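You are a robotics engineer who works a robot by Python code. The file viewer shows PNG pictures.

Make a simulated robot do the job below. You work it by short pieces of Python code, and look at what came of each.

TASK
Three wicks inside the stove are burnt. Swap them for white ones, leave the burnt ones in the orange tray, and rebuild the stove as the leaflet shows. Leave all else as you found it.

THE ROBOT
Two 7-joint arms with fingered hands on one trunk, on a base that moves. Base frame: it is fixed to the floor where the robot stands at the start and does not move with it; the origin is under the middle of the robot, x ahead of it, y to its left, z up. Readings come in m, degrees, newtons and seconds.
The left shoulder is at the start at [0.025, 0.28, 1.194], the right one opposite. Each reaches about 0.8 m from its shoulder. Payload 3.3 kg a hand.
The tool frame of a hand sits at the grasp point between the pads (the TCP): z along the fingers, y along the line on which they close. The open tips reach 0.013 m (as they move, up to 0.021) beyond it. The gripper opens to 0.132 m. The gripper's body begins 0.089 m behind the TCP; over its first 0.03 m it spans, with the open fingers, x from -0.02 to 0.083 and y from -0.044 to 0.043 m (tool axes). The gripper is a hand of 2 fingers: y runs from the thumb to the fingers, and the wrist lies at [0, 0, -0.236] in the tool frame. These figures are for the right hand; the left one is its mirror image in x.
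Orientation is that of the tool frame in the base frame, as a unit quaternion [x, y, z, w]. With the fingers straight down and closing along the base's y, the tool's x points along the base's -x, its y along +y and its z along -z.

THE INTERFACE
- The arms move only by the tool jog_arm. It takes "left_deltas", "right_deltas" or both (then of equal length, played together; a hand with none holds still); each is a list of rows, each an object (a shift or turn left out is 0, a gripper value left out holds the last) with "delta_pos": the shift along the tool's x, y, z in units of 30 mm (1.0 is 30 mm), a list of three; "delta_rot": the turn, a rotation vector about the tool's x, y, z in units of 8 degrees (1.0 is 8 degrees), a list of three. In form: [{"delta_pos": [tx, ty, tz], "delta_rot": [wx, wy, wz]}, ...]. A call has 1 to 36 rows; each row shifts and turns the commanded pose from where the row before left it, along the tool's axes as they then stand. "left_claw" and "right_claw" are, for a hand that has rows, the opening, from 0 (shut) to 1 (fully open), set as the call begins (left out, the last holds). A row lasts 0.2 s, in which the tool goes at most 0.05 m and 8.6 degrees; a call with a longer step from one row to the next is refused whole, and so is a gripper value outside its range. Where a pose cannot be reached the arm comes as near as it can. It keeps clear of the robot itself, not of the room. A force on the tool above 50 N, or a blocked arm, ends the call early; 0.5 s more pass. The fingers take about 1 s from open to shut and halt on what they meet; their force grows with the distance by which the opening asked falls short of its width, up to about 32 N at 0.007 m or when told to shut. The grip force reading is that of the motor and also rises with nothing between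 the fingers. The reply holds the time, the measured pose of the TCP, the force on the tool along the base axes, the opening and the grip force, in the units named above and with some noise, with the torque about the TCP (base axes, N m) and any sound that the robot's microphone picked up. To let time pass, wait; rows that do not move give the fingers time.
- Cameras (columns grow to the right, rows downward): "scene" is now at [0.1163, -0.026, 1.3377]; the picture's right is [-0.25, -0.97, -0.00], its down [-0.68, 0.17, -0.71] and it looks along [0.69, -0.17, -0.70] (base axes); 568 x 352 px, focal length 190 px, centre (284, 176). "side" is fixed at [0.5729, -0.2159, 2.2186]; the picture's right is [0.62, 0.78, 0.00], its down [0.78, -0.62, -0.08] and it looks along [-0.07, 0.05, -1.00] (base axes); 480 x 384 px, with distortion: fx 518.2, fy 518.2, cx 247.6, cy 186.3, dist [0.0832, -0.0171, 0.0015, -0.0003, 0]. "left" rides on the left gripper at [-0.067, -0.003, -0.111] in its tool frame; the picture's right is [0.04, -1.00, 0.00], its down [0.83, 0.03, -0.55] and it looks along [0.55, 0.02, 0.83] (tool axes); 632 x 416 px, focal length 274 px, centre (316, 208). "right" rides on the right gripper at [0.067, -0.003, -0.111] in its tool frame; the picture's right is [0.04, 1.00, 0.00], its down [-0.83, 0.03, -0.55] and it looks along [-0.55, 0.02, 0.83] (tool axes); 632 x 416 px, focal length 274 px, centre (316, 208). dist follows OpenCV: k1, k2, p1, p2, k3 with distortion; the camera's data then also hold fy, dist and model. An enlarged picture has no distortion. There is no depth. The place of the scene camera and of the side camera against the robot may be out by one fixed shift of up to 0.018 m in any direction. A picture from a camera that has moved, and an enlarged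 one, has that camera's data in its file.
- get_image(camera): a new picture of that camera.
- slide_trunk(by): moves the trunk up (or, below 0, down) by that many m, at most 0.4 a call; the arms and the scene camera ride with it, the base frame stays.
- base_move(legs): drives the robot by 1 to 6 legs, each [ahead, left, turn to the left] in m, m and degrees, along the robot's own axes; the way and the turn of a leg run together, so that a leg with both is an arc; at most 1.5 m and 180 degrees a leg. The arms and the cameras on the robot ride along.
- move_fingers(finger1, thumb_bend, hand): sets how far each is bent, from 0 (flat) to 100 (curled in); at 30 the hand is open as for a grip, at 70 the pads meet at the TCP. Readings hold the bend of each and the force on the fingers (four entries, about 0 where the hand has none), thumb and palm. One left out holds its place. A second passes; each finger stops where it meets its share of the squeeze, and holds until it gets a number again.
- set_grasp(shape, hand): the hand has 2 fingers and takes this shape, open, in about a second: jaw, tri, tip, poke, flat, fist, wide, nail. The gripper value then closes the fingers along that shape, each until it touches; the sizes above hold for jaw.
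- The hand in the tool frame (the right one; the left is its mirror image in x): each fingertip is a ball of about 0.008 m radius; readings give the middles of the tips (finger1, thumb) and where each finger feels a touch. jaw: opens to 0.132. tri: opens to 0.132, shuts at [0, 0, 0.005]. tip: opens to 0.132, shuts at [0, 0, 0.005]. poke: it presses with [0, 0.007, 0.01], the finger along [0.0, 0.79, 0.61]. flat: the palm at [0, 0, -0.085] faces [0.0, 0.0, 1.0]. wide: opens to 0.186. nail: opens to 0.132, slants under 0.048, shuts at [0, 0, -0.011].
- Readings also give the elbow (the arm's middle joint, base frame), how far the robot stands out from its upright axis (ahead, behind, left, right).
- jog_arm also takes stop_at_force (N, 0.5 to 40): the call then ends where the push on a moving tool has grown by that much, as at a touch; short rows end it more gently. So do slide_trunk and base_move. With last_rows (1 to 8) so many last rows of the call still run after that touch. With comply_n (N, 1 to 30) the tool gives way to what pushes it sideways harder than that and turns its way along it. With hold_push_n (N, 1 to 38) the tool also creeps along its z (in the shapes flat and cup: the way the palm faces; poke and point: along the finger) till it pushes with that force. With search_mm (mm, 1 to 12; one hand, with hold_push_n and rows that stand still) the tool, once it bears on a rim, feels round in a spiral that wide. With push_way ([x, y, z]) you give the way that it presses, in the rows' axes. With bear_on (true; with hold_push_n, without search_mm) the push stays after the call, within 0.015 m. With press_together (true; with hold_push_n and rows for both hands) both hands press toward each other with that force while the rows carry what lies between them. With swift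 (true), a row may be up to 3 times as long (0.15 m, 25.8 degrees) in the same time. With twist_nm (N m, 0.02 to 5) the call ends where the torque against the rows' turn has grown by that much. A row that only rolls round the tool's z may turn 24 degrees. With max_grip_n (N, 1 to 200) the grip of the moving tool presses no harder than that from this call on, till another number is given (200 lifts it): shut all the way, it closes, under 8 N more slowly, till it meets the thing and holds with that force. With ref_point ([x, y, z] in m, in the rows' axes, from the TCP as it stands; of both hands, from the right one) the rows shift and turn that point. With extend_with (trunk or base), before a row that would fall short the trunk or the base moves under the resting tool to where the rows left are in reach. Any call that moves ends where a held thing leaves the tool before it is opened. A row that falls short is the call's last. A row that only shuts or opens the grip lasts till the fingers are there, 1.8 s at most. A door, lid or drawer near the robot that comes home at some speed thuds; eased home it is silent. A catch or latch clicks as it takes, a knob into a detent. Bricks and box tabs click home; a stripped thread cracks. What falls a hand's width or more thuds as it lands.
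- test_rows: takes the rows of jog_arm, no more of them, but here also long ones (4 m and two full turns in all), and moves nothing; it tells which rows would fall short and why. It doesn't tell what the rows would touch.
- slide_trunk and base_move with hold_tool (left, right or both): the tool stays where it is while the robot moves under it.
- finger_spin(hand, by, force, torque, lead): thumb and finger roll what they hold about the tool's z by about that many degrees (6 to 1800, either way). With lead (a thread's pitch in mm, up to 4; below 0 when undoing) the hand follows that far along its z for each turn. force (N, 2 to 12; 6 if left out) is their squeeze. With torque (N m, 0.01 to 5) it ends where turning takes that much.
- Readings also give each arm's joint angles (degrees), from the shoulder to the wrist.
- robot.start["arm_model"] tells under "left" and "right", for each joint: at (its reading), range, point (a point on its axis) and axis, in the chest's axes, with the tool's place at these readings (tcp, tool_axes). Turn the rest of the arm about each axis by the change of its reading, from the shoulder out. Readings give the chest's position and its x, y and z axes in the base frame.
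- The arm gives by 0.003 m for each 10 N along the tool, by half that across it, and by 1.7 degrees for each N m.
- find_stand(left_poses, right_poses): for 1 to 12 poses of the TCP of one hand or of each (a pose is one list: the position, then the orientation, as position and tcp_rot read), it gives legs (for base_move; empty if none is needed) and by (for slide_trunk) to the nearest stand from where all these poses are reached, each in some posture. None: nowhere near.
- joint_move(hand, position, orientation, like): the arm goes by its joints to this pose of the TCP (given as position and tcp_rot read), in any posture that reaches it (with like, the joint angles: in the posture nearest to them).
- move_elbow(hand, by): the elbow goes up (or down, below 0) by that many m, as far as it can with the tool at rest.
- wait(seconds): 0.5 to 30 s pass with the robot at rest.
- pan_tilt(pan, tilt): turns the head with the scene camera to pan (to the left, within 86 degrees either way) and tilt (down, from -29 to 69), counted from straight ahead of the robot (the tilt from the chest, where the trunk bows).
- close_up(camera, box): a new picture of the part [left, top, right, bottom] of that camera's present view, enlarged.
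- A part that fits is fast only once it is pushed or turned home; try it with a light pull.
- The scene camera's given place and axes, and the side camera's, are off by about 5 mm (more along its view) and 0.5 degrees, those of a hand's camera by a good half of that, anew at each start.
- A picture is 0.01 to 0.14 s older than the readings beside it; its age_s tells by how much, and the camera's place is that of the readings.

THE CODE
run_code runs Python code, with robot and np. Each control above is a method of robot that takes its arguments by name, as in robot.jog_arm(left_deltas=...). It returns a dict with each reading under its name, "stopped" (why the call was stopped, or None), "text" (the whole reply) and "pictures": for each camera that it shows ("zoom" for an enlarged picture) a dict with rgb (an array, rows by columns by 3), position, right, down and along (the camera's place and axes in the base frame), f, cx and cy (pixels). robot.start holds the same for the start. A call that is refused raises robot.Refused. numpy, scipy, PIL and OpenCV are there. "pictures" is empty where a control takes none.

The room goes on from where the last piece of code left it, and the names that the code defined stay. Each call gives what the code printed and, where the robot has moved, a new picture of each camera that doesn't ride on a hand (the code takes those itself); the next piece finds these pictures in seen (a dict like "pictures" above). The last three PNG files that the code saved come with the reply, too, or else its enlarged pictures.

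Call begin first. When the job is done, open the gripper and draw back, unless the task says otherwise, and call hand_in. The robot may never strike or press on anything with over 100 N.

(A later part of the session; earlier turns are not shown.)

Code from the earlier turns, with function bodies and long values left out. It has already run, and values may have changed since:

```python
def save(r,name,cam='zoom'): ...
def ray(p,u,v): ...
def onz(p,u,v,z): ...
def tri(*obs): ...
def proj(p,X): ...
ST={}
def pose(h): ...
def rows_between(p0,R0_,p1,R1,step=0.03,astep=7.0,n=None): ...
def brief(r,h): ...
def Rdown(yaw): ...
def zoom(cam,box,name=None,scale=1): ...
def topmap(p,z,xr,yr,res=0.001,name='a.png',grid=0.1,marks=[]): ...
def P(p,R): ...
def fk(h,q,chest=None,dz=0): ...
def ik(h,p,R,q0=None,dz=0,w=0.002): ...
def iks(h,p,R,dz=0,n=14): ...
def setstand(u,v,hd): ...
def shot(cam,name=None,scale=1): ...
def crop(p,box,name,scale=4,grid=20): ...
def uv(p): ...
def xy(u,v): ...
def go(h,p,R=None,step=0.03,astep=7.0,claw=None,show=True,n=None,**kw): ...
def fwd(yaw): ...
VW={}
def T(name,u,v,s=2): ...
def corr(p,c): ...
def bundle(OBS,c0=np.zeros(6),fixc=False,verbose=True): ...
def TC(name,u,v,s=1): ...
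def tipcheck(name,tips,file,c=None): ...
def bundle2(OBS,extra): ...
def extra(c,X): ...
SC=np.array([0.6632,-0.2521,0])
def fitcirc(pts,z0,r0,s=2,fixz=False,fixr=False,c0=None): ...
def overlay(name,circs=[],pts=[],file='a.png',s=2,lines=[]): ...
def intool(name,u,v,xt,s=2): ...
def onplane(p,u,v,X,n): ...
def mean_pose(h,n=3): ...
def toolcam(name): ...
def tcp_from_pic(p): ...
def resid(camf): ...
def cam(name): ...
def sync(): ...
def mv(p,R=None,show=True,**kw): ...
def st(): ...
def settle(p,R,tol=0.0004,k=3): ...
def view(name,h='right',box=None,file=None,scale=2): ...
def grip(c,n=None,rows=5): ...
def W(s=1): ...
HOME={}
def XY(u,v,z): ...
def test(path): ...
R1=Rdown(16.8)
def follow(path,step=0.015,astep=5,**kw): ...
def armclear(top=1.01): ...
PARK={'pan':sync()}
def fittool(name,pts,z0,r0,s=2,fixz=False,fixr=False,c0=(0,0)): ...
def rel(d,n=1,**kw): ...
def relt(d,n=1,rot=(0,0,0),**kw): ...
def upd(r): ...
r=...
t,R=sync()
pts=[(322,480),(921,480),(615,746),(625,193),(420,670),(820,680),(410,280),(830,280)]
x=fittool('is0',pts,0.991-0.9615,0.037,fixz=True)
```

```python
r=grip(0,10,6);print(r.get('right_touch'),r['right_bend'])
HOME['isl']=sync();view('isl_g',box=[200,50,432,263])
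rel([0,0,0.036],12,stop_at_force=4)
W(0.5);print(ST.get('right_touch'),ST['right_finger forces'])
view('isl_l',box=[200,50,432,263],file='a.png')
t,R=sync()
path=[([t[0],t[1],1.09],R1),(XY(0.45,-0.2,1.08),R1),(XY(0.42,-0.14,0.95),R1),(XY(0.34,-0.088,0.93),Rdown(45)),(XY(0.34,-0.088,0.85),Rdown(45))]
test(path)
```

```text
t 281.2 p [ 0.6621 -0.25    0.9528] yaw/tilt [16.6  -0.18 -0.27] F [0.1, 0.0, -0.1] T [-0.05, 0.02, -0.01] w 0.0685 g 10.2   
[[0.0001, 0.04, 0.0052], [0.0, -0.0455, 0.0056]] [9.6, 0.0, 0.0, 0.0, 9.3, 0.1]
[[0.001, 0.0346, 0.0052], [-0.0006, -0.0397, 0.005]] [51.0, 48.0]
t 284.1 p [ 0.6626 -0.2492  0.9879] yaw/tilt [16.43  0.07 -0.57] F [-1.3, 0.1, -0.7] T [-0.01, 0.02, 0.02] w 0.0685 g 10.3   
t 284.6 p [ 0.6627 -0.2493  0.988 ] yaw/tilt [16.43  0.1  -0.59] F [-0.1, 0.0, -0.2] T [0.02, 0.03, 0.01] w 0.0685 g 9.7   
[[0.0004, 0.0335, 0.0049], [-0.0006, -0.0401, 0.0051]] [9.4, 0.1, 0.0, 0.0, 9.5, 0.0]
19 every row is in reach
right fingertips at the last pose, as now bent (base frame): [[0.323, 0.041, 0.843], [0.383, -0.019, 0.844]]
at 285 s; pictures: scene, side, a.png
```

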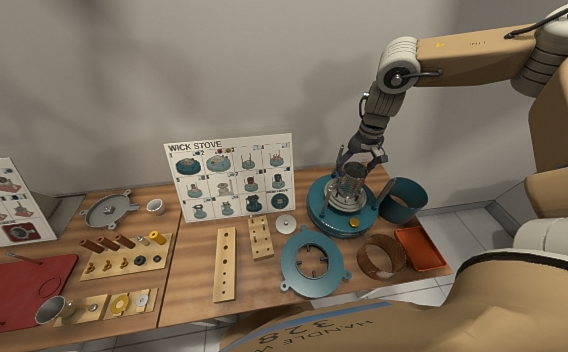

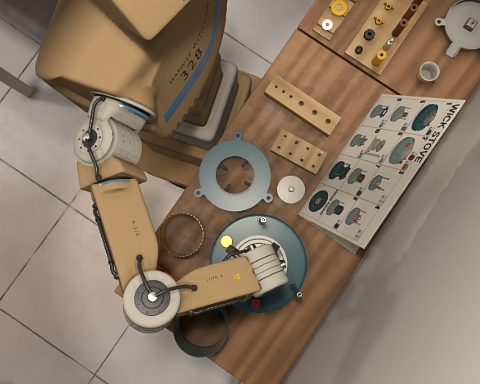

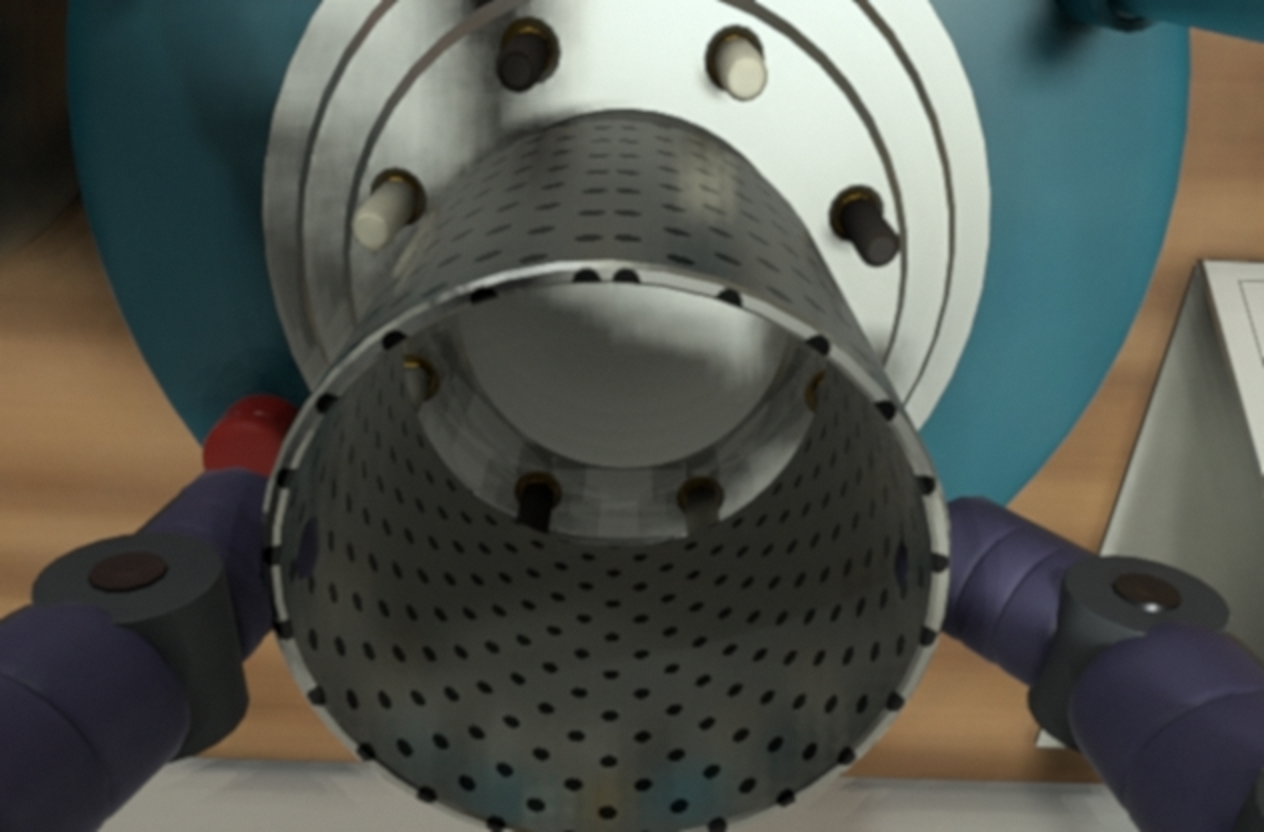

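```python
R45=Rdown(45)
ok=follow(path,step=0.02)
t,R=sync()
r=mv([t[0],t[1],0.82],R45,step=0.003,stop_at_force=2.5)
W(0.5)
view('isl_pg',file='a.png')
```

```text
t 286.2 p [ 0.6616 -0.2501  1.0917] yaw/tilt [16.96 -0.26  0.15] F [-0.1, -0.4, -1.1] T [0.01, 0.01, 0.02] w 0.0685 g 10.1   
t 289.8 p [ 0.4887 -0.0611  1.0775] yaw/tilt [16.95 -0.28 -0.09] F [-0.5, 0.8, -1.2] T [0.0, 0.04, -0.01] w 0.0684 g 9.9   
t 291.8 p [ 0.4425 -0.0137  0.9493] yaw/tilt [16.45  0.46 -0.05] F [0.6, 0.0, -0.9] T [0.01, 0.0, -0.03] w 0.0684 g 10.0   
t 293.5 p [0.3509 0.0141 0.931 ] yaw/tilt [44.94 -0.16  0.04] F [0.9, 0.6, -0.2] T [0.03, 0.02, 0.01] w 0.0684 g 9.9   
t 295.1 p [0.3525 0.0121 0.8491] yaw/tilt [44.97 -0.06 -0.24] F [0.8, -0.6, -0.6] T [-0.01, 0.0, 0.01] w 0.0684 g 10.4   
t 297.6 p [0.3524 0.0119 0.8282] yaw/tilt [44.99 -0.05 -0.14] F [-0.3, 1.1, 0.4] T [0.0, -0.06, -0.01] w 0.0683 g 9.9 STOP stopped in row 10 (right hand): the force on the tool changed by as much as was asked; the commanded pose now lies on the row's line, as far along as the tool got  
t 298.1 p [0.3525 0.0118 0.8282] yaw/tilt [44.98 -0.05 -0.14] F [-0.4, 0.5, -0.1] T [-0.02, -0.02, 0.01] w 0.0683 g 10.0
at 298 s; pictures: scene, side, a.png
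```

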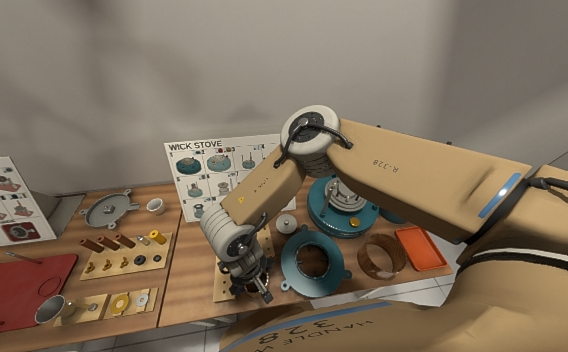

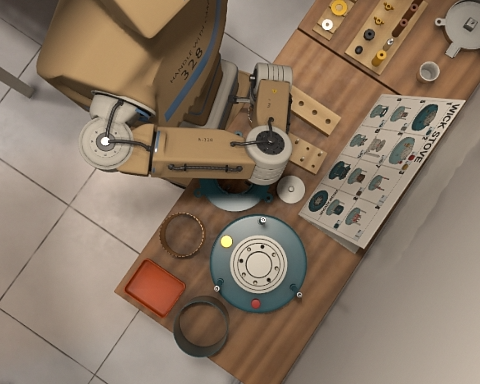

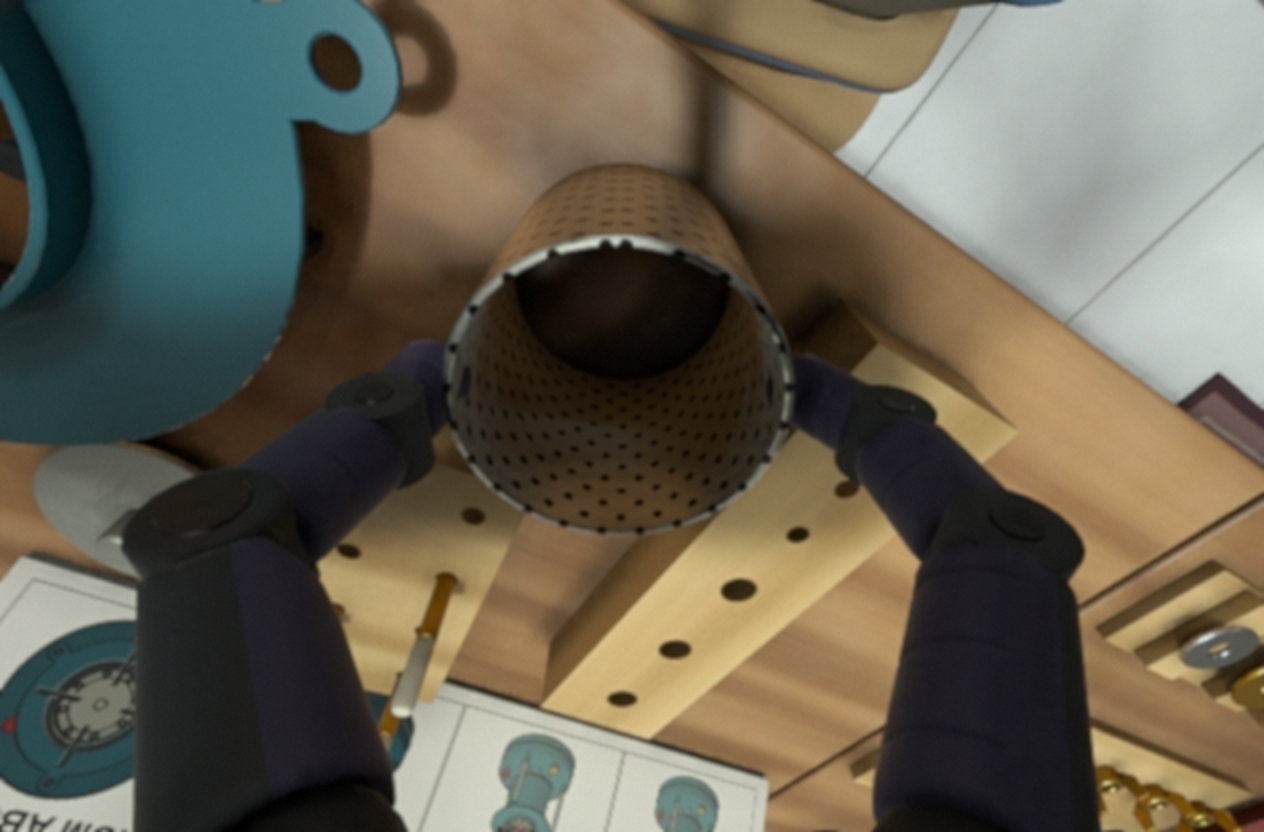

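```python
PARK['isl']=sync()
grip(0.75,None,5)
view('isl_p',box=[200,50,432,263])
t,R=sync()
mv(t+[0,0,0.04],R45,step=0.008)
view('isl_p2',box=[200,50,432,263])
zoom('side',[232,238,286,292],'c.png',2)
follow([(XY(0.36,-0.1,0.93),R45),(XY(0.44,-0.2,1.05),R1)],step=0.03)
mv(SC+[0,0,1.04],R1,claw=0.7)
mv(SC+[0,0,0.96],R1,step=0.015)
W(0.5)
view('b0',box=[226,50,406,190],file='a.png')
mv(SC+[0,0,0.96],Rdown(137))
W(0.5);print(ST['right_joint angles'])
view('b1',box=[226,50,406,190],file='b.png')
```

```text
t 300.0 p [0.3524 0.0118 0.8283] yaw/tilt [44.98 -0.05 -0.12] F [0.0, -0.7, -0.3] T [0.0, 0.0, -0.03] w 0.101 g 0.1   
[[0.0, 0.0573, 0.0059], [-0.0001, -0.0586, 0.0054]] [0.0, 0.1, 0.1, 0.0, 0.1, 0.0]
t 301.5 p [0.3527 0.0123 0.8682] yaw/tilt [45.    0.19  0.29] F [-1.0, -0.6, 0.4] T [-0.01, 0.01, -0.02] w 0.101 g 0.2   
t 302.5 p [0.3733 0.0082 0.9293] yaw/tilt [44.91 -0.29 -0.08] F [-0.1, 0.7, 0.3] T [0.0, -0.03, 0.0] w 0.101 g 0.1   
t 304.2 p [ 0.4787 -0.0634  1.0513] yaw/tilt [17.16  0.19 -0.28] F [-0.7, 0.2, 0.9] T [-0.01, 0.02, -0.01] w 0.101 g 0.1   
t 307.0 p [ 0.6636 -0.2532  1.0378] yaw/tilt [16.69 -0.14 -0.01] F [0.6, -0.4, 0.4] T [-0.01, 0.01, 0.03] w 0.0918 g 0.1   
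t 308.7 p [ 0.6623 -0.2512  0.9597] yaw/tilt [16.64  0.13  0.12] F [0.6, -0.3, 0.4] T [0.03, -0.01, 0.0] w 0.0918 g 0.0   
t 309.2 p [ 0.6624 -0.2511  0.9601] yaw/tilt [16.66  0.05  0.13] F [0.1, 0.3, 0.2] T [-0.04, -0.02, -0.02] w 0.0918 g 0.0   
t 313.1 p [ 0.6619 -0.2537  0.9628] yaw/tilt [137.58  -0.05   0.18] F [1.0, 0.5, -0.1] T [-0.01, -0.02, -0.01] w 0.0918 g 0.0   
t 313.6 p [ 0.6618 -0.2537  0.9627] yaw/tilt [137.42  -0.05   0.18] F [-0.2, -0.4, 0.9] T [0.02, -0.02, 0.0] w 0.0918 g 0.1   
[112.2, 55.8, -128.0, 101.1, -68.4, 8.1, -62.0]
at 314 s; pictures: scene, side, c.png, a.png, b.png
```

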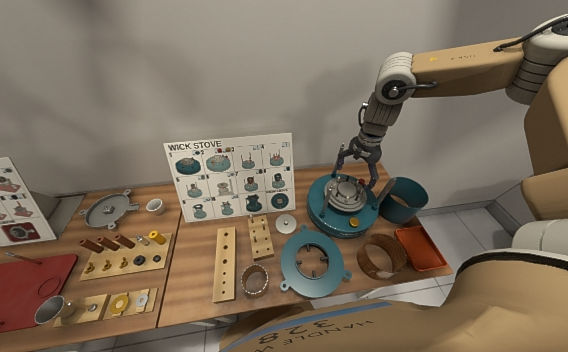

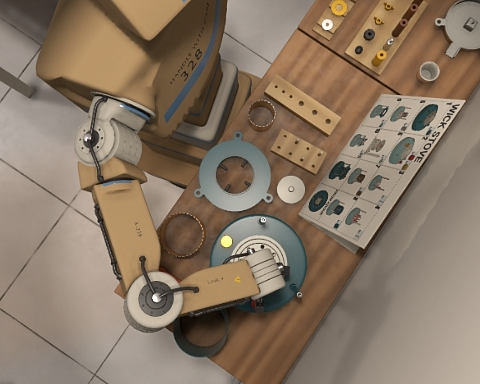

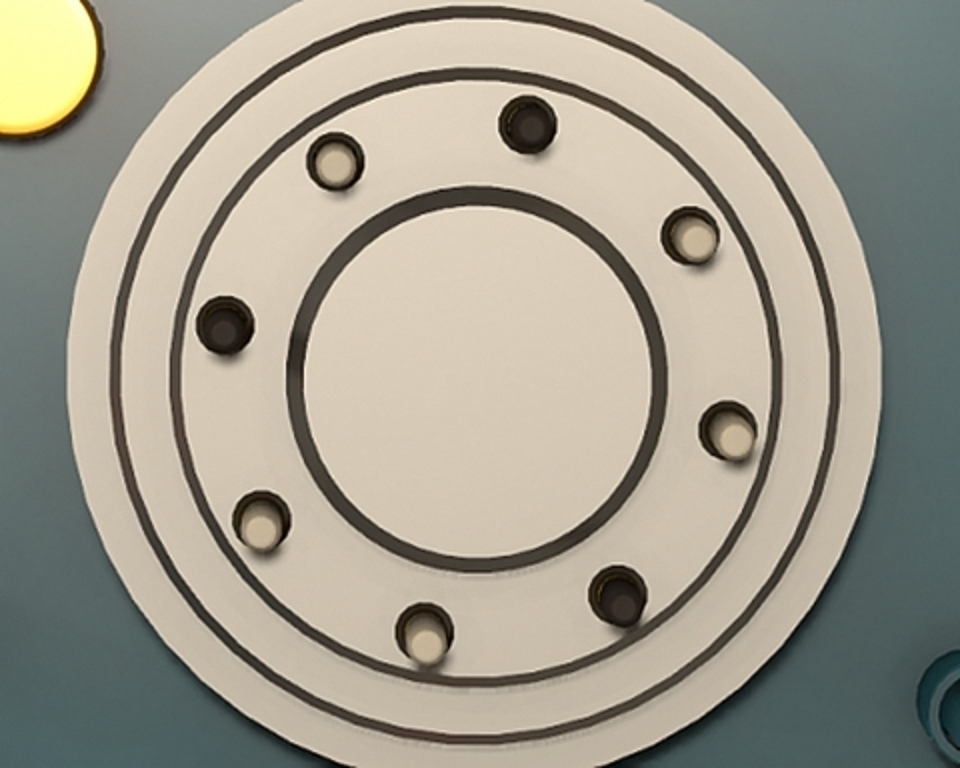

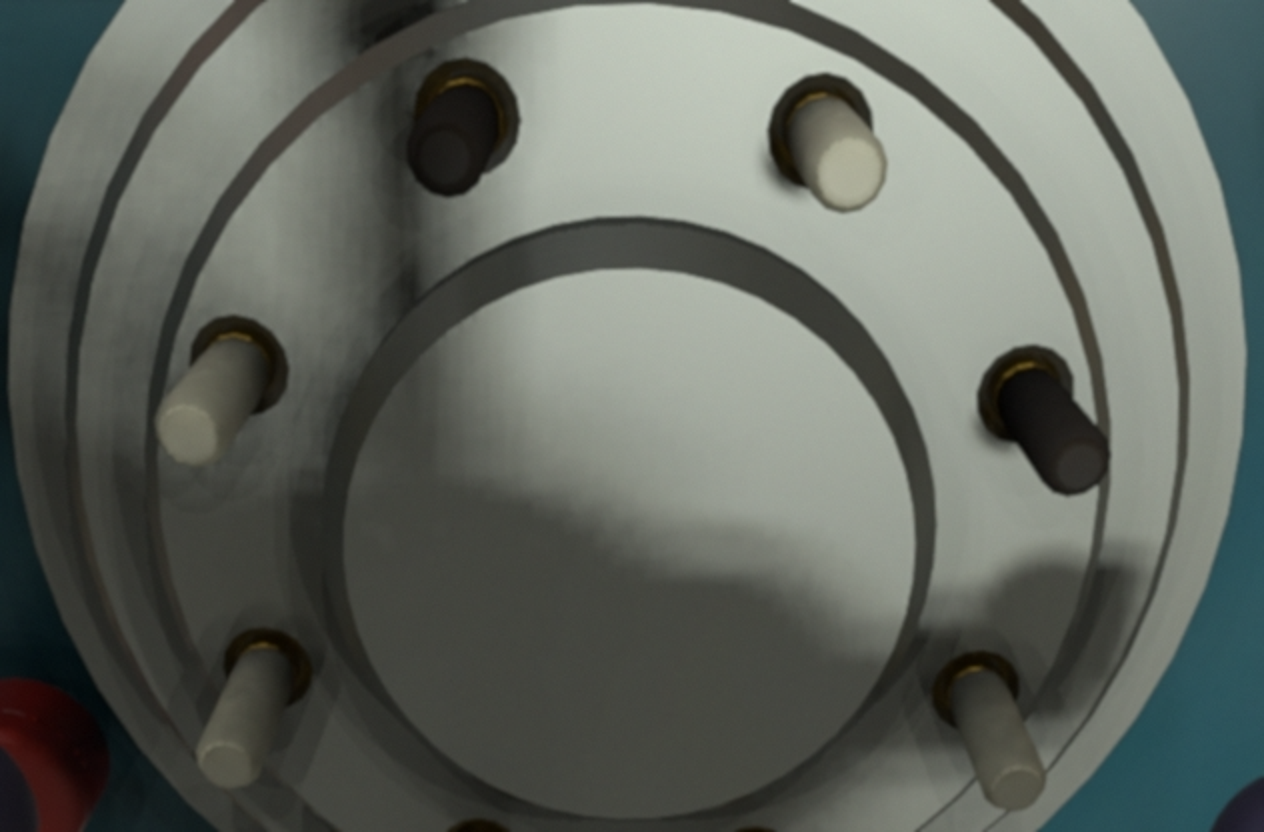

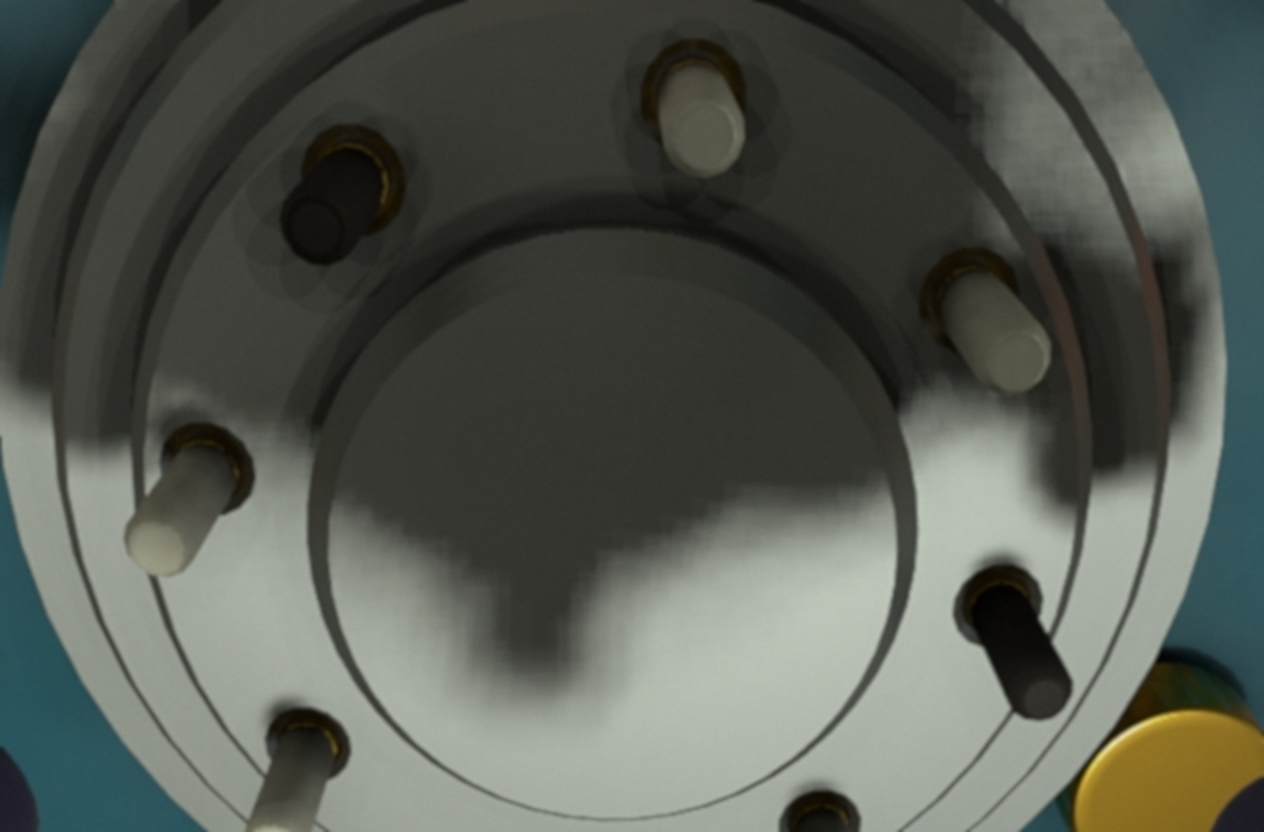

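```python
def TC(name,u,v,s=2): return (cam(name),u/s,v/s)
for nm,a,b in [('h202',(466,117),(998,603)),('t202',(445,158),(1043,694)),('h247',(239,365),(970,298)),('t247',(188,432),(1018,358)),('h292',(267,668),(694,93)),('t292',(227,762),(708,138)),('h67',(976,690),(308,745)),('h157',(821,130),(820,825))]:
    X,e=tri(TC('b0',*a),TC('b1',*b));d=X-np.array([0.6632,-0.2512,0]);print(nm,X,e,'r %.4f ang %.1f'%(np.hypot(*d[:2]),np.degrees(np.arctan2(d[1],d[0]))%360))
p=cam('b0');print('hole dia',np.linalg.norm(onz(p,769/2,130/2,0.886)-onz(p,872/2,130/2,0.886)),'wick dia',np.linalg.norm(onz(p,808/2,168/2,0.904)-onz(p,886/2,168/2,0.904)))
fitcirc({'b0':[(324,520),(936,520),(630,217)],'b1':[(307,520),(917,520),(615,228)]},0.886,0.034)
fitcirc({'b0':[(343,540),(916,540),(630,268),(630,818)],'b1':[(329,550),(898,550),(612,818)]},0.895,0.031)
# spares
for nm,l in [('b2',[('c0',254,312),('c1',888-632,270),('c2',237,753-416),('c3',923-632,626-416),('c4',293,1108-832),('c5',967-632,1107-832)]),('c1',[('c0',243,388),('c1',809-632,318),('c3',761-632,590-416),('c4',186,1084-832),('c5',898-632,1018-832)]),('d2',[('c0',331,399),('c1',874-632,380),('c3',763-632,707-416),('c4',175,1169-832),('c5',806-632,1083-832)])]:
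    X,e=tri(*[TC(*o,s=1) for o in l]);print(nm,X,uv(X),e)
```

```text
h202 [ 0.6267 -0.2805  0.8873] [0.0012, 0.0012] r 0.0468 ang 218.7
t202 [ 0.6268 -0.2803  0.9122] [0.0013, 0.0013] r 0.0466 ang 218.7
h247 [ 0.6573 -0.2969  0.8872] [0.0013, 0.0013] r 0.0461 ang 262.7
t247 [ 0.6573 -0.2969  0.9118] [0.0013, 0.0013] r 0.0461 ang 262.6
h292 [ 0.6911 -0.2869  0.8863] [0.0013, 0.0013] r 0.0453 ang 308.0
t292 [ 0.6904 -0.2866  0.9116] [0.0012, 0.0012] r 0.0446 ang 307.5
h67 [ 0.6661 -0.2059  0.8874] [0.0008, 0.0008] r 0.0454 ang 86.3
h157 [ 0.6164 -0.247   0.8879] [0.0011, 0.0011] r 0.0470 ang 174.9
hole dia 0.010248466021413213 wick dia 0.007065195737384241
circle c [ 0.6613 -0.2512] z 0.8908 r 0.0340 rms mm 0.78
circle c [ 0.6614 -0.2513] z 0.8983 r 0.0304 rms mm 0.79
b2 [0.473  0.0411 0.8413] [ 0.465 -0.097] [0.0004, 0.0009, 0.0002, 0.0003, 0.0003, 0.0006]
c1 [0.5198 0.0204 0.8425] [ 0.504 -0.13 ] [0.0006, 0.0006, 0.0002, 0.0002, 0.0005]
d2 [0.5396 0.0675 0.8429] [ 0.536 -0.09 ] [0.0004, 0.0006, 0.0004, 0.0003, 0.0005]
at 314 s; pictures: none, as the robot has not moved
```

```python
SC=np.array([0.6625,-0.2512,0])
def hole(a): return SC+0.046*fwd(a)
WA={1:218.9,2:128.9,3:353.9};WY={1:138.7,2:18.7,3:83.7}
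r=upd(robot.slide_trunk(by=0.11));sync();st()
mv(hole(WA[1])+[0,0,0.99],Rdown(WY[1]),claw=0.17)
mv(hole(WA[1])+[0,0,0.935],Rdown(WY[1]),step=0.012)
W(1);print(ST['right_fingertips'],ST['right_joint angles'])
BOX=[256,120,376,215]
view('k0',box=BOX,file='a.png')
zoom('scene',[305,160,395,250],'b.png',2)
```

```text
t 315.5 p [ 0.6632 -0.2534  1.0708] yaw/tilt [137.21  -0.08   0.17] F [-0.2, -0.6, 0.1] T [0.02, -0.02, 0.01] w 0.0918 g 0.1   
t 316.8 p [ 0.6268 -0.2788  0.9908] yaw/tilt [138.73   0.44   0.02] F [-1.3, 0.1, 0.5] T [-0.02, 0.01, 0.01] w 0.0257 g 0.0   
t 318.3 p [ 0.6279 -0.281   0.9339] yaw/tilt [138.75  -0.19  -0.04] F [0.0, 0.9, -0.6] T [-0.01, 0.01, 0.02] w 0.0232 g 0.0   
t 319.3 p [ 0.6278 -0.2811  0.9342] yaw/tilt [138.75  -0.2   -0.08] F [-1.2, 0.1, 0.4] T [-0.03, -0.02, 0.0] w 0.0232 g 0.2   
[[0.0003, 0.0185, 0.0047], [0.0, -0.02, 0.0054]] [77.5, 60.1, -111.7, 96.2, -57.8, -9.5, -71.6]
at 319 s; pictures: scene, side, a.png, b.png
```

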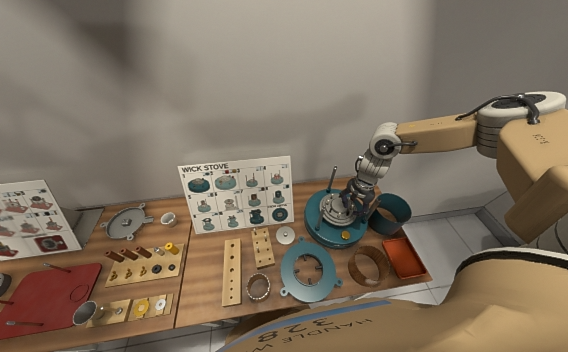

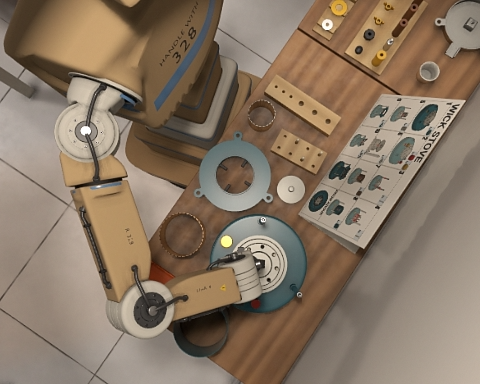

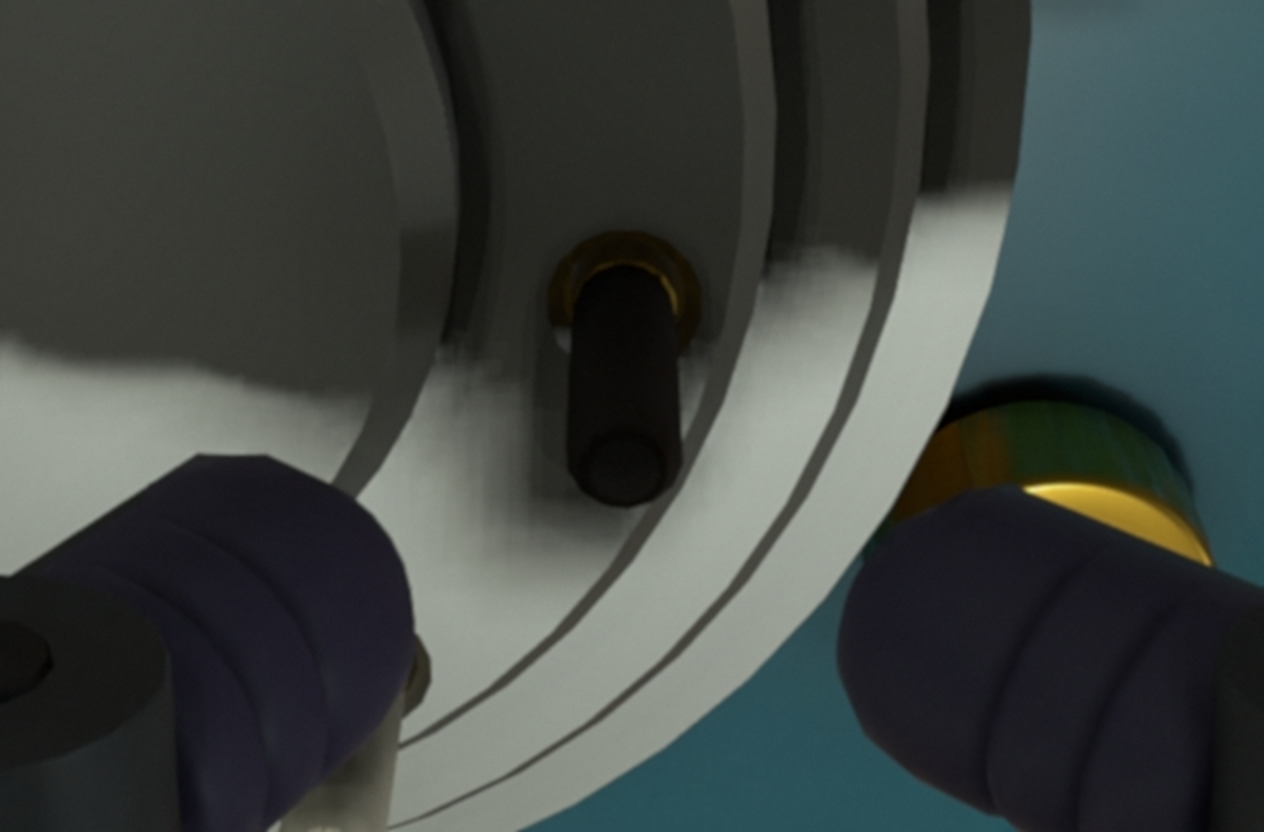

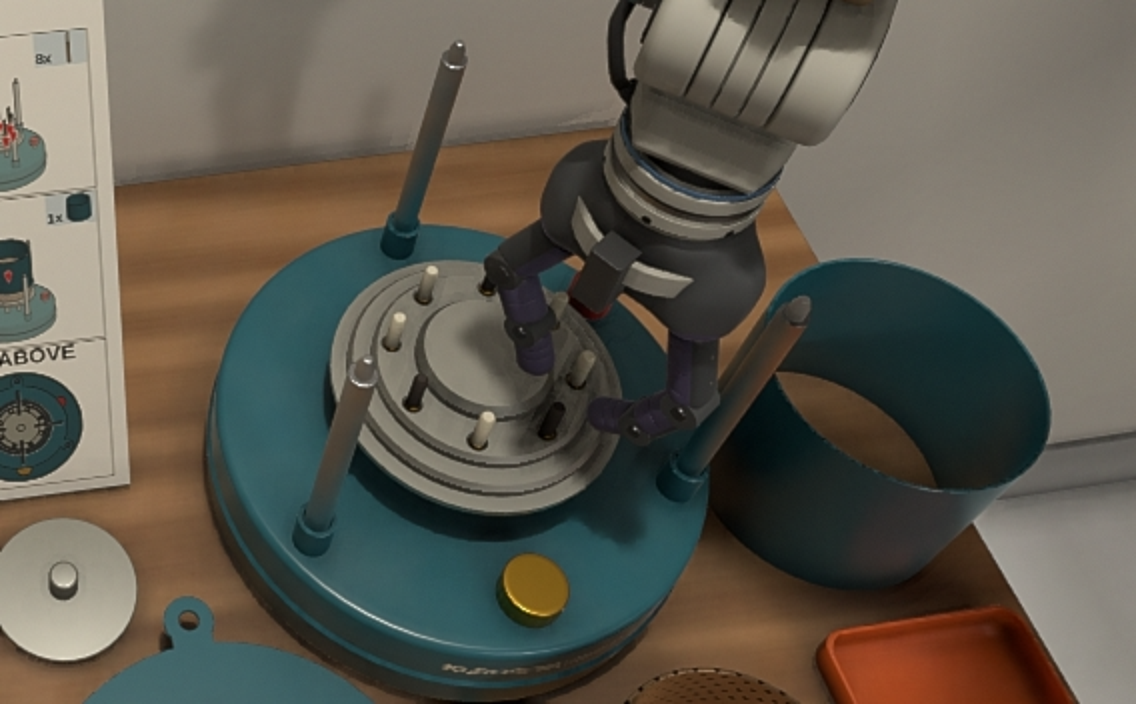

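```python
def tl(name,u,v,zw=None,zt=None,s=2):
    t,R=VW[name]['tcp']
    z=zt if zt is not None else t[2]-zw
    return onz(toolcam(name),u/s,v/s,z)
print('tip',tl('k0',624,466,0.912),'hole',tl('k0',624,303,0.887),'balls',tl('k0',413,615,zt=0.005),tl('k0',838,650,zt=0.005))
x=tl('k0',624,466,0.912)
relt([x[0],x[1]+0.0003,0],1)
relt([0,0,x[2]+0.0015],8,stop_at_force=2.5)
W(0.5)
view('k1',box=BOX,file='a.png')
```

```text
tip [0.0009 0.0004 0.0222] hole [0.0007 0.0004 0.0472] balls [ 0.0003 -0.0108  0.005 ] [-0.001   0.0118  0.005 ]
t 319.9 p [ 0.6276 -0.2828  0.9339] yaw/tilt [138.73  -0.09  -0.01] F [-0.2, -0.6, 0.0] T [0.01, -0.02, 0.0] w 0.0232 g 0.0   
t 322.0 p [ 0.6288 -0.2809  0.9113] yaw/tilt [138.8   -0.2   -0.06] F [0.7, 0.7, -0.9] T [0.02, 0.03, 0.02] w 0.0232 g 0.0   
t 322.5 p [ 0.6283 -0.2805  0.9115] yaw/tilt [138.79  -0.19  -0.08] F [-1.1, 0.9, 0.4] T [-0.01, 0.02, 0.0] w 0.0232 g 0.1
at 322 s; pictures: scene, side, a.png
```

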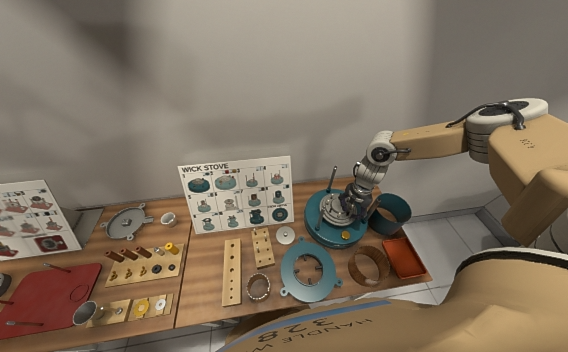

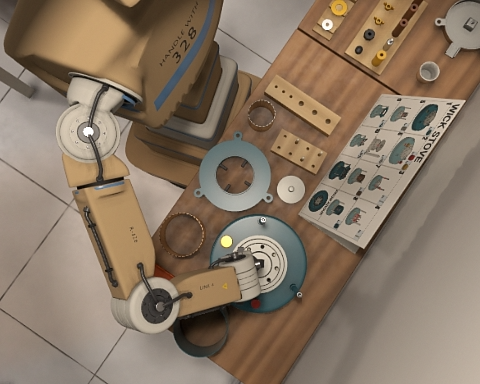

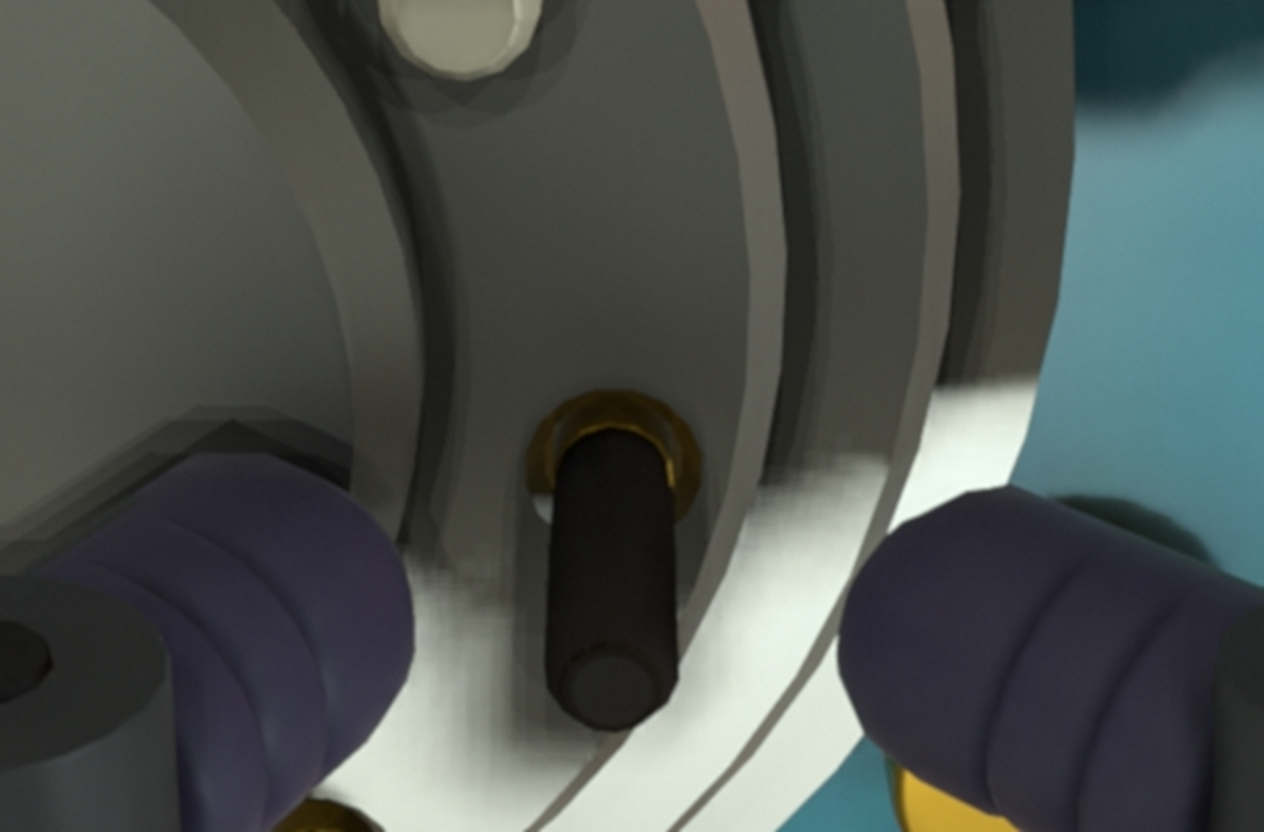

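```python
print('tip',tl('k1',611,686,0.912),'hole',tl('k1',614,468,0.887))
relt([0,-0.0003,0.0015],2,stop_at_force=2)
r=grip(0,10,6);print(r.get('right_touch'))
view('k2',box=BOX,file='b.png')
HOME['w1']=sync()
rel([0,0,0.015],10,stop_at_force=6)
W(0.5);print(ST.get('right_touch'))
view('k3',box=BOX,file='a.png')
```

```text
tip [-0.0003 -0.0003 -0.0005] hole [-0.0004 -0.0002  0.0245]
t 323.6 p [ 0.6287 -0.2803  0.9109] yaw/tilt [138.77  -0.18  -0.12] F [-0.6, -0.8, 1.8] T [-0.01, -0.02, 0.0] w 0.0232 g 0.1 STOP stopped in row 2 (right hand): the force on the tool changed by as much as was asked; the commanded pose now lies on the row's line, as far along as the tool got  
t 325.5 p [ 0.6272 -0.2817  0.9084] yaw/tilt [138.86  -0.21  -0.03] F [1.8, 0.8, -0.3] T [0.03, 0.0, -0.03] w 0.0039 g 9.7   
[[-0.0001, 0.0103, 0.0049], [0.0004, -0.0091, 0.0033]] [8.0, 0.1, 0.1, 0.1, 9.5, 0.0]
[[-0.0011, 0.0055, 0.004], [0.0006, -0.0029, 0.0052]]
t 328.0 p [ 0.6268 -0.2813  0.9235] yaw/tilt [138.78  -0.18  -0.08] F [-0.4, -0.4, 0.1] T [-0.02, -0.01, 0.01] w 0.0046 g 4.7   
t 328.5 p [ 0.6267 -0.2815  0.9234] yaw/tilt [138.77  -0.17  -0.07] F [0.1, -0.4, 0.5] T [-0.01, 0.01, 0.02] w 0.0046 g 4.8   
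[[-0.0008, 0.0035, 0.0048], [0.0, -0.0025, 0.0059]]
at 329 s; pictures: scene, side, b.png, a.png
```

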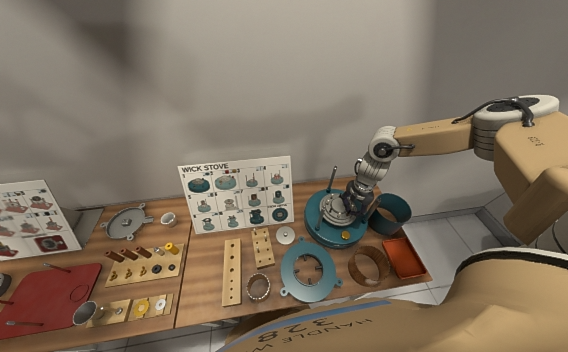

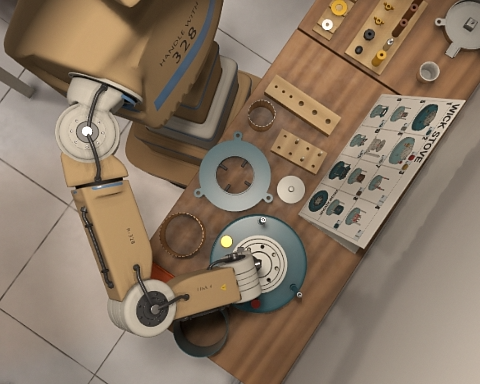

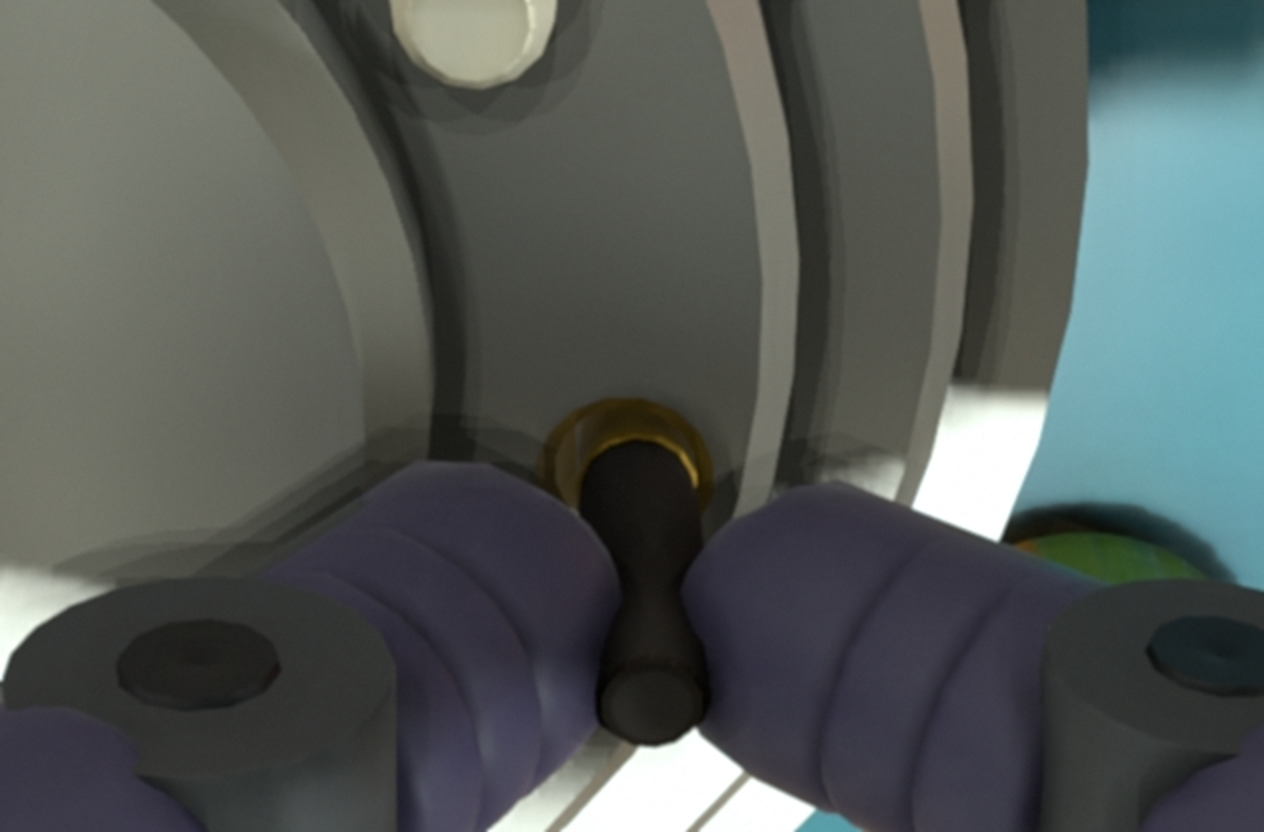

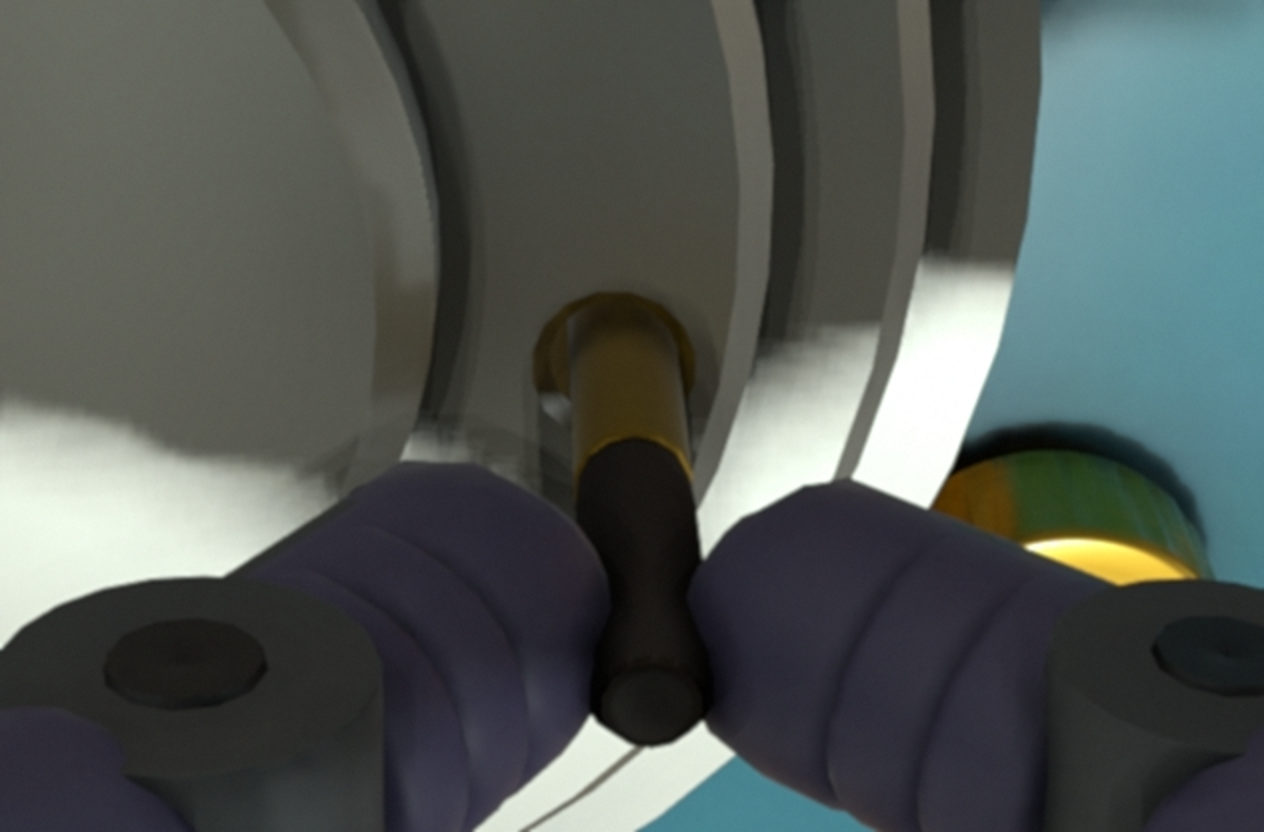

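```python
rel([0,0,0.045],15,stop_at_force=4)
W(0.5);print(ST.get('right_touch'))
BOX2=[256,70,376,215]
view('k4',box=[266,75,366,141],file='a.png')
rel([0,0,0.03],6)
view('k5',box=BOX2,file='b.png')
zoom('scene',[305,150,395,240],'c.png',2)
```

```text
t 332.0 p [ 0.6267 -0.2828  0.9711] yaw/tilt [138.84  -0.22   0.  ] F [-0.2, 0.7, -0.8] T [-0.01, 0.0, 0.05] w 0.0045 g 4.6   
t 332.5 p [ 0.6269 -0.2827  0.9711] yaw/tilt [138.84  -0.21   0.  ] F [0.5, -0.5, 0.1] T [0.0, -0.02, -0.01] w 0.0045 g 4.6   
[[-0.001, 0.0038, 0.0057], [0.0003, -0.0036, 0.0043]]
t 334.1 p [ 0.6266 -0.2817  0.9989] yaw/tilt [138.8   -0.09  -0.18] F [0.0, 1.1, 0.1] T [0.0, 0.01, 0.03] w 0.0045 g 5.0
at 334 s; pictures: scene, side, a.png, b.png, c.png
```

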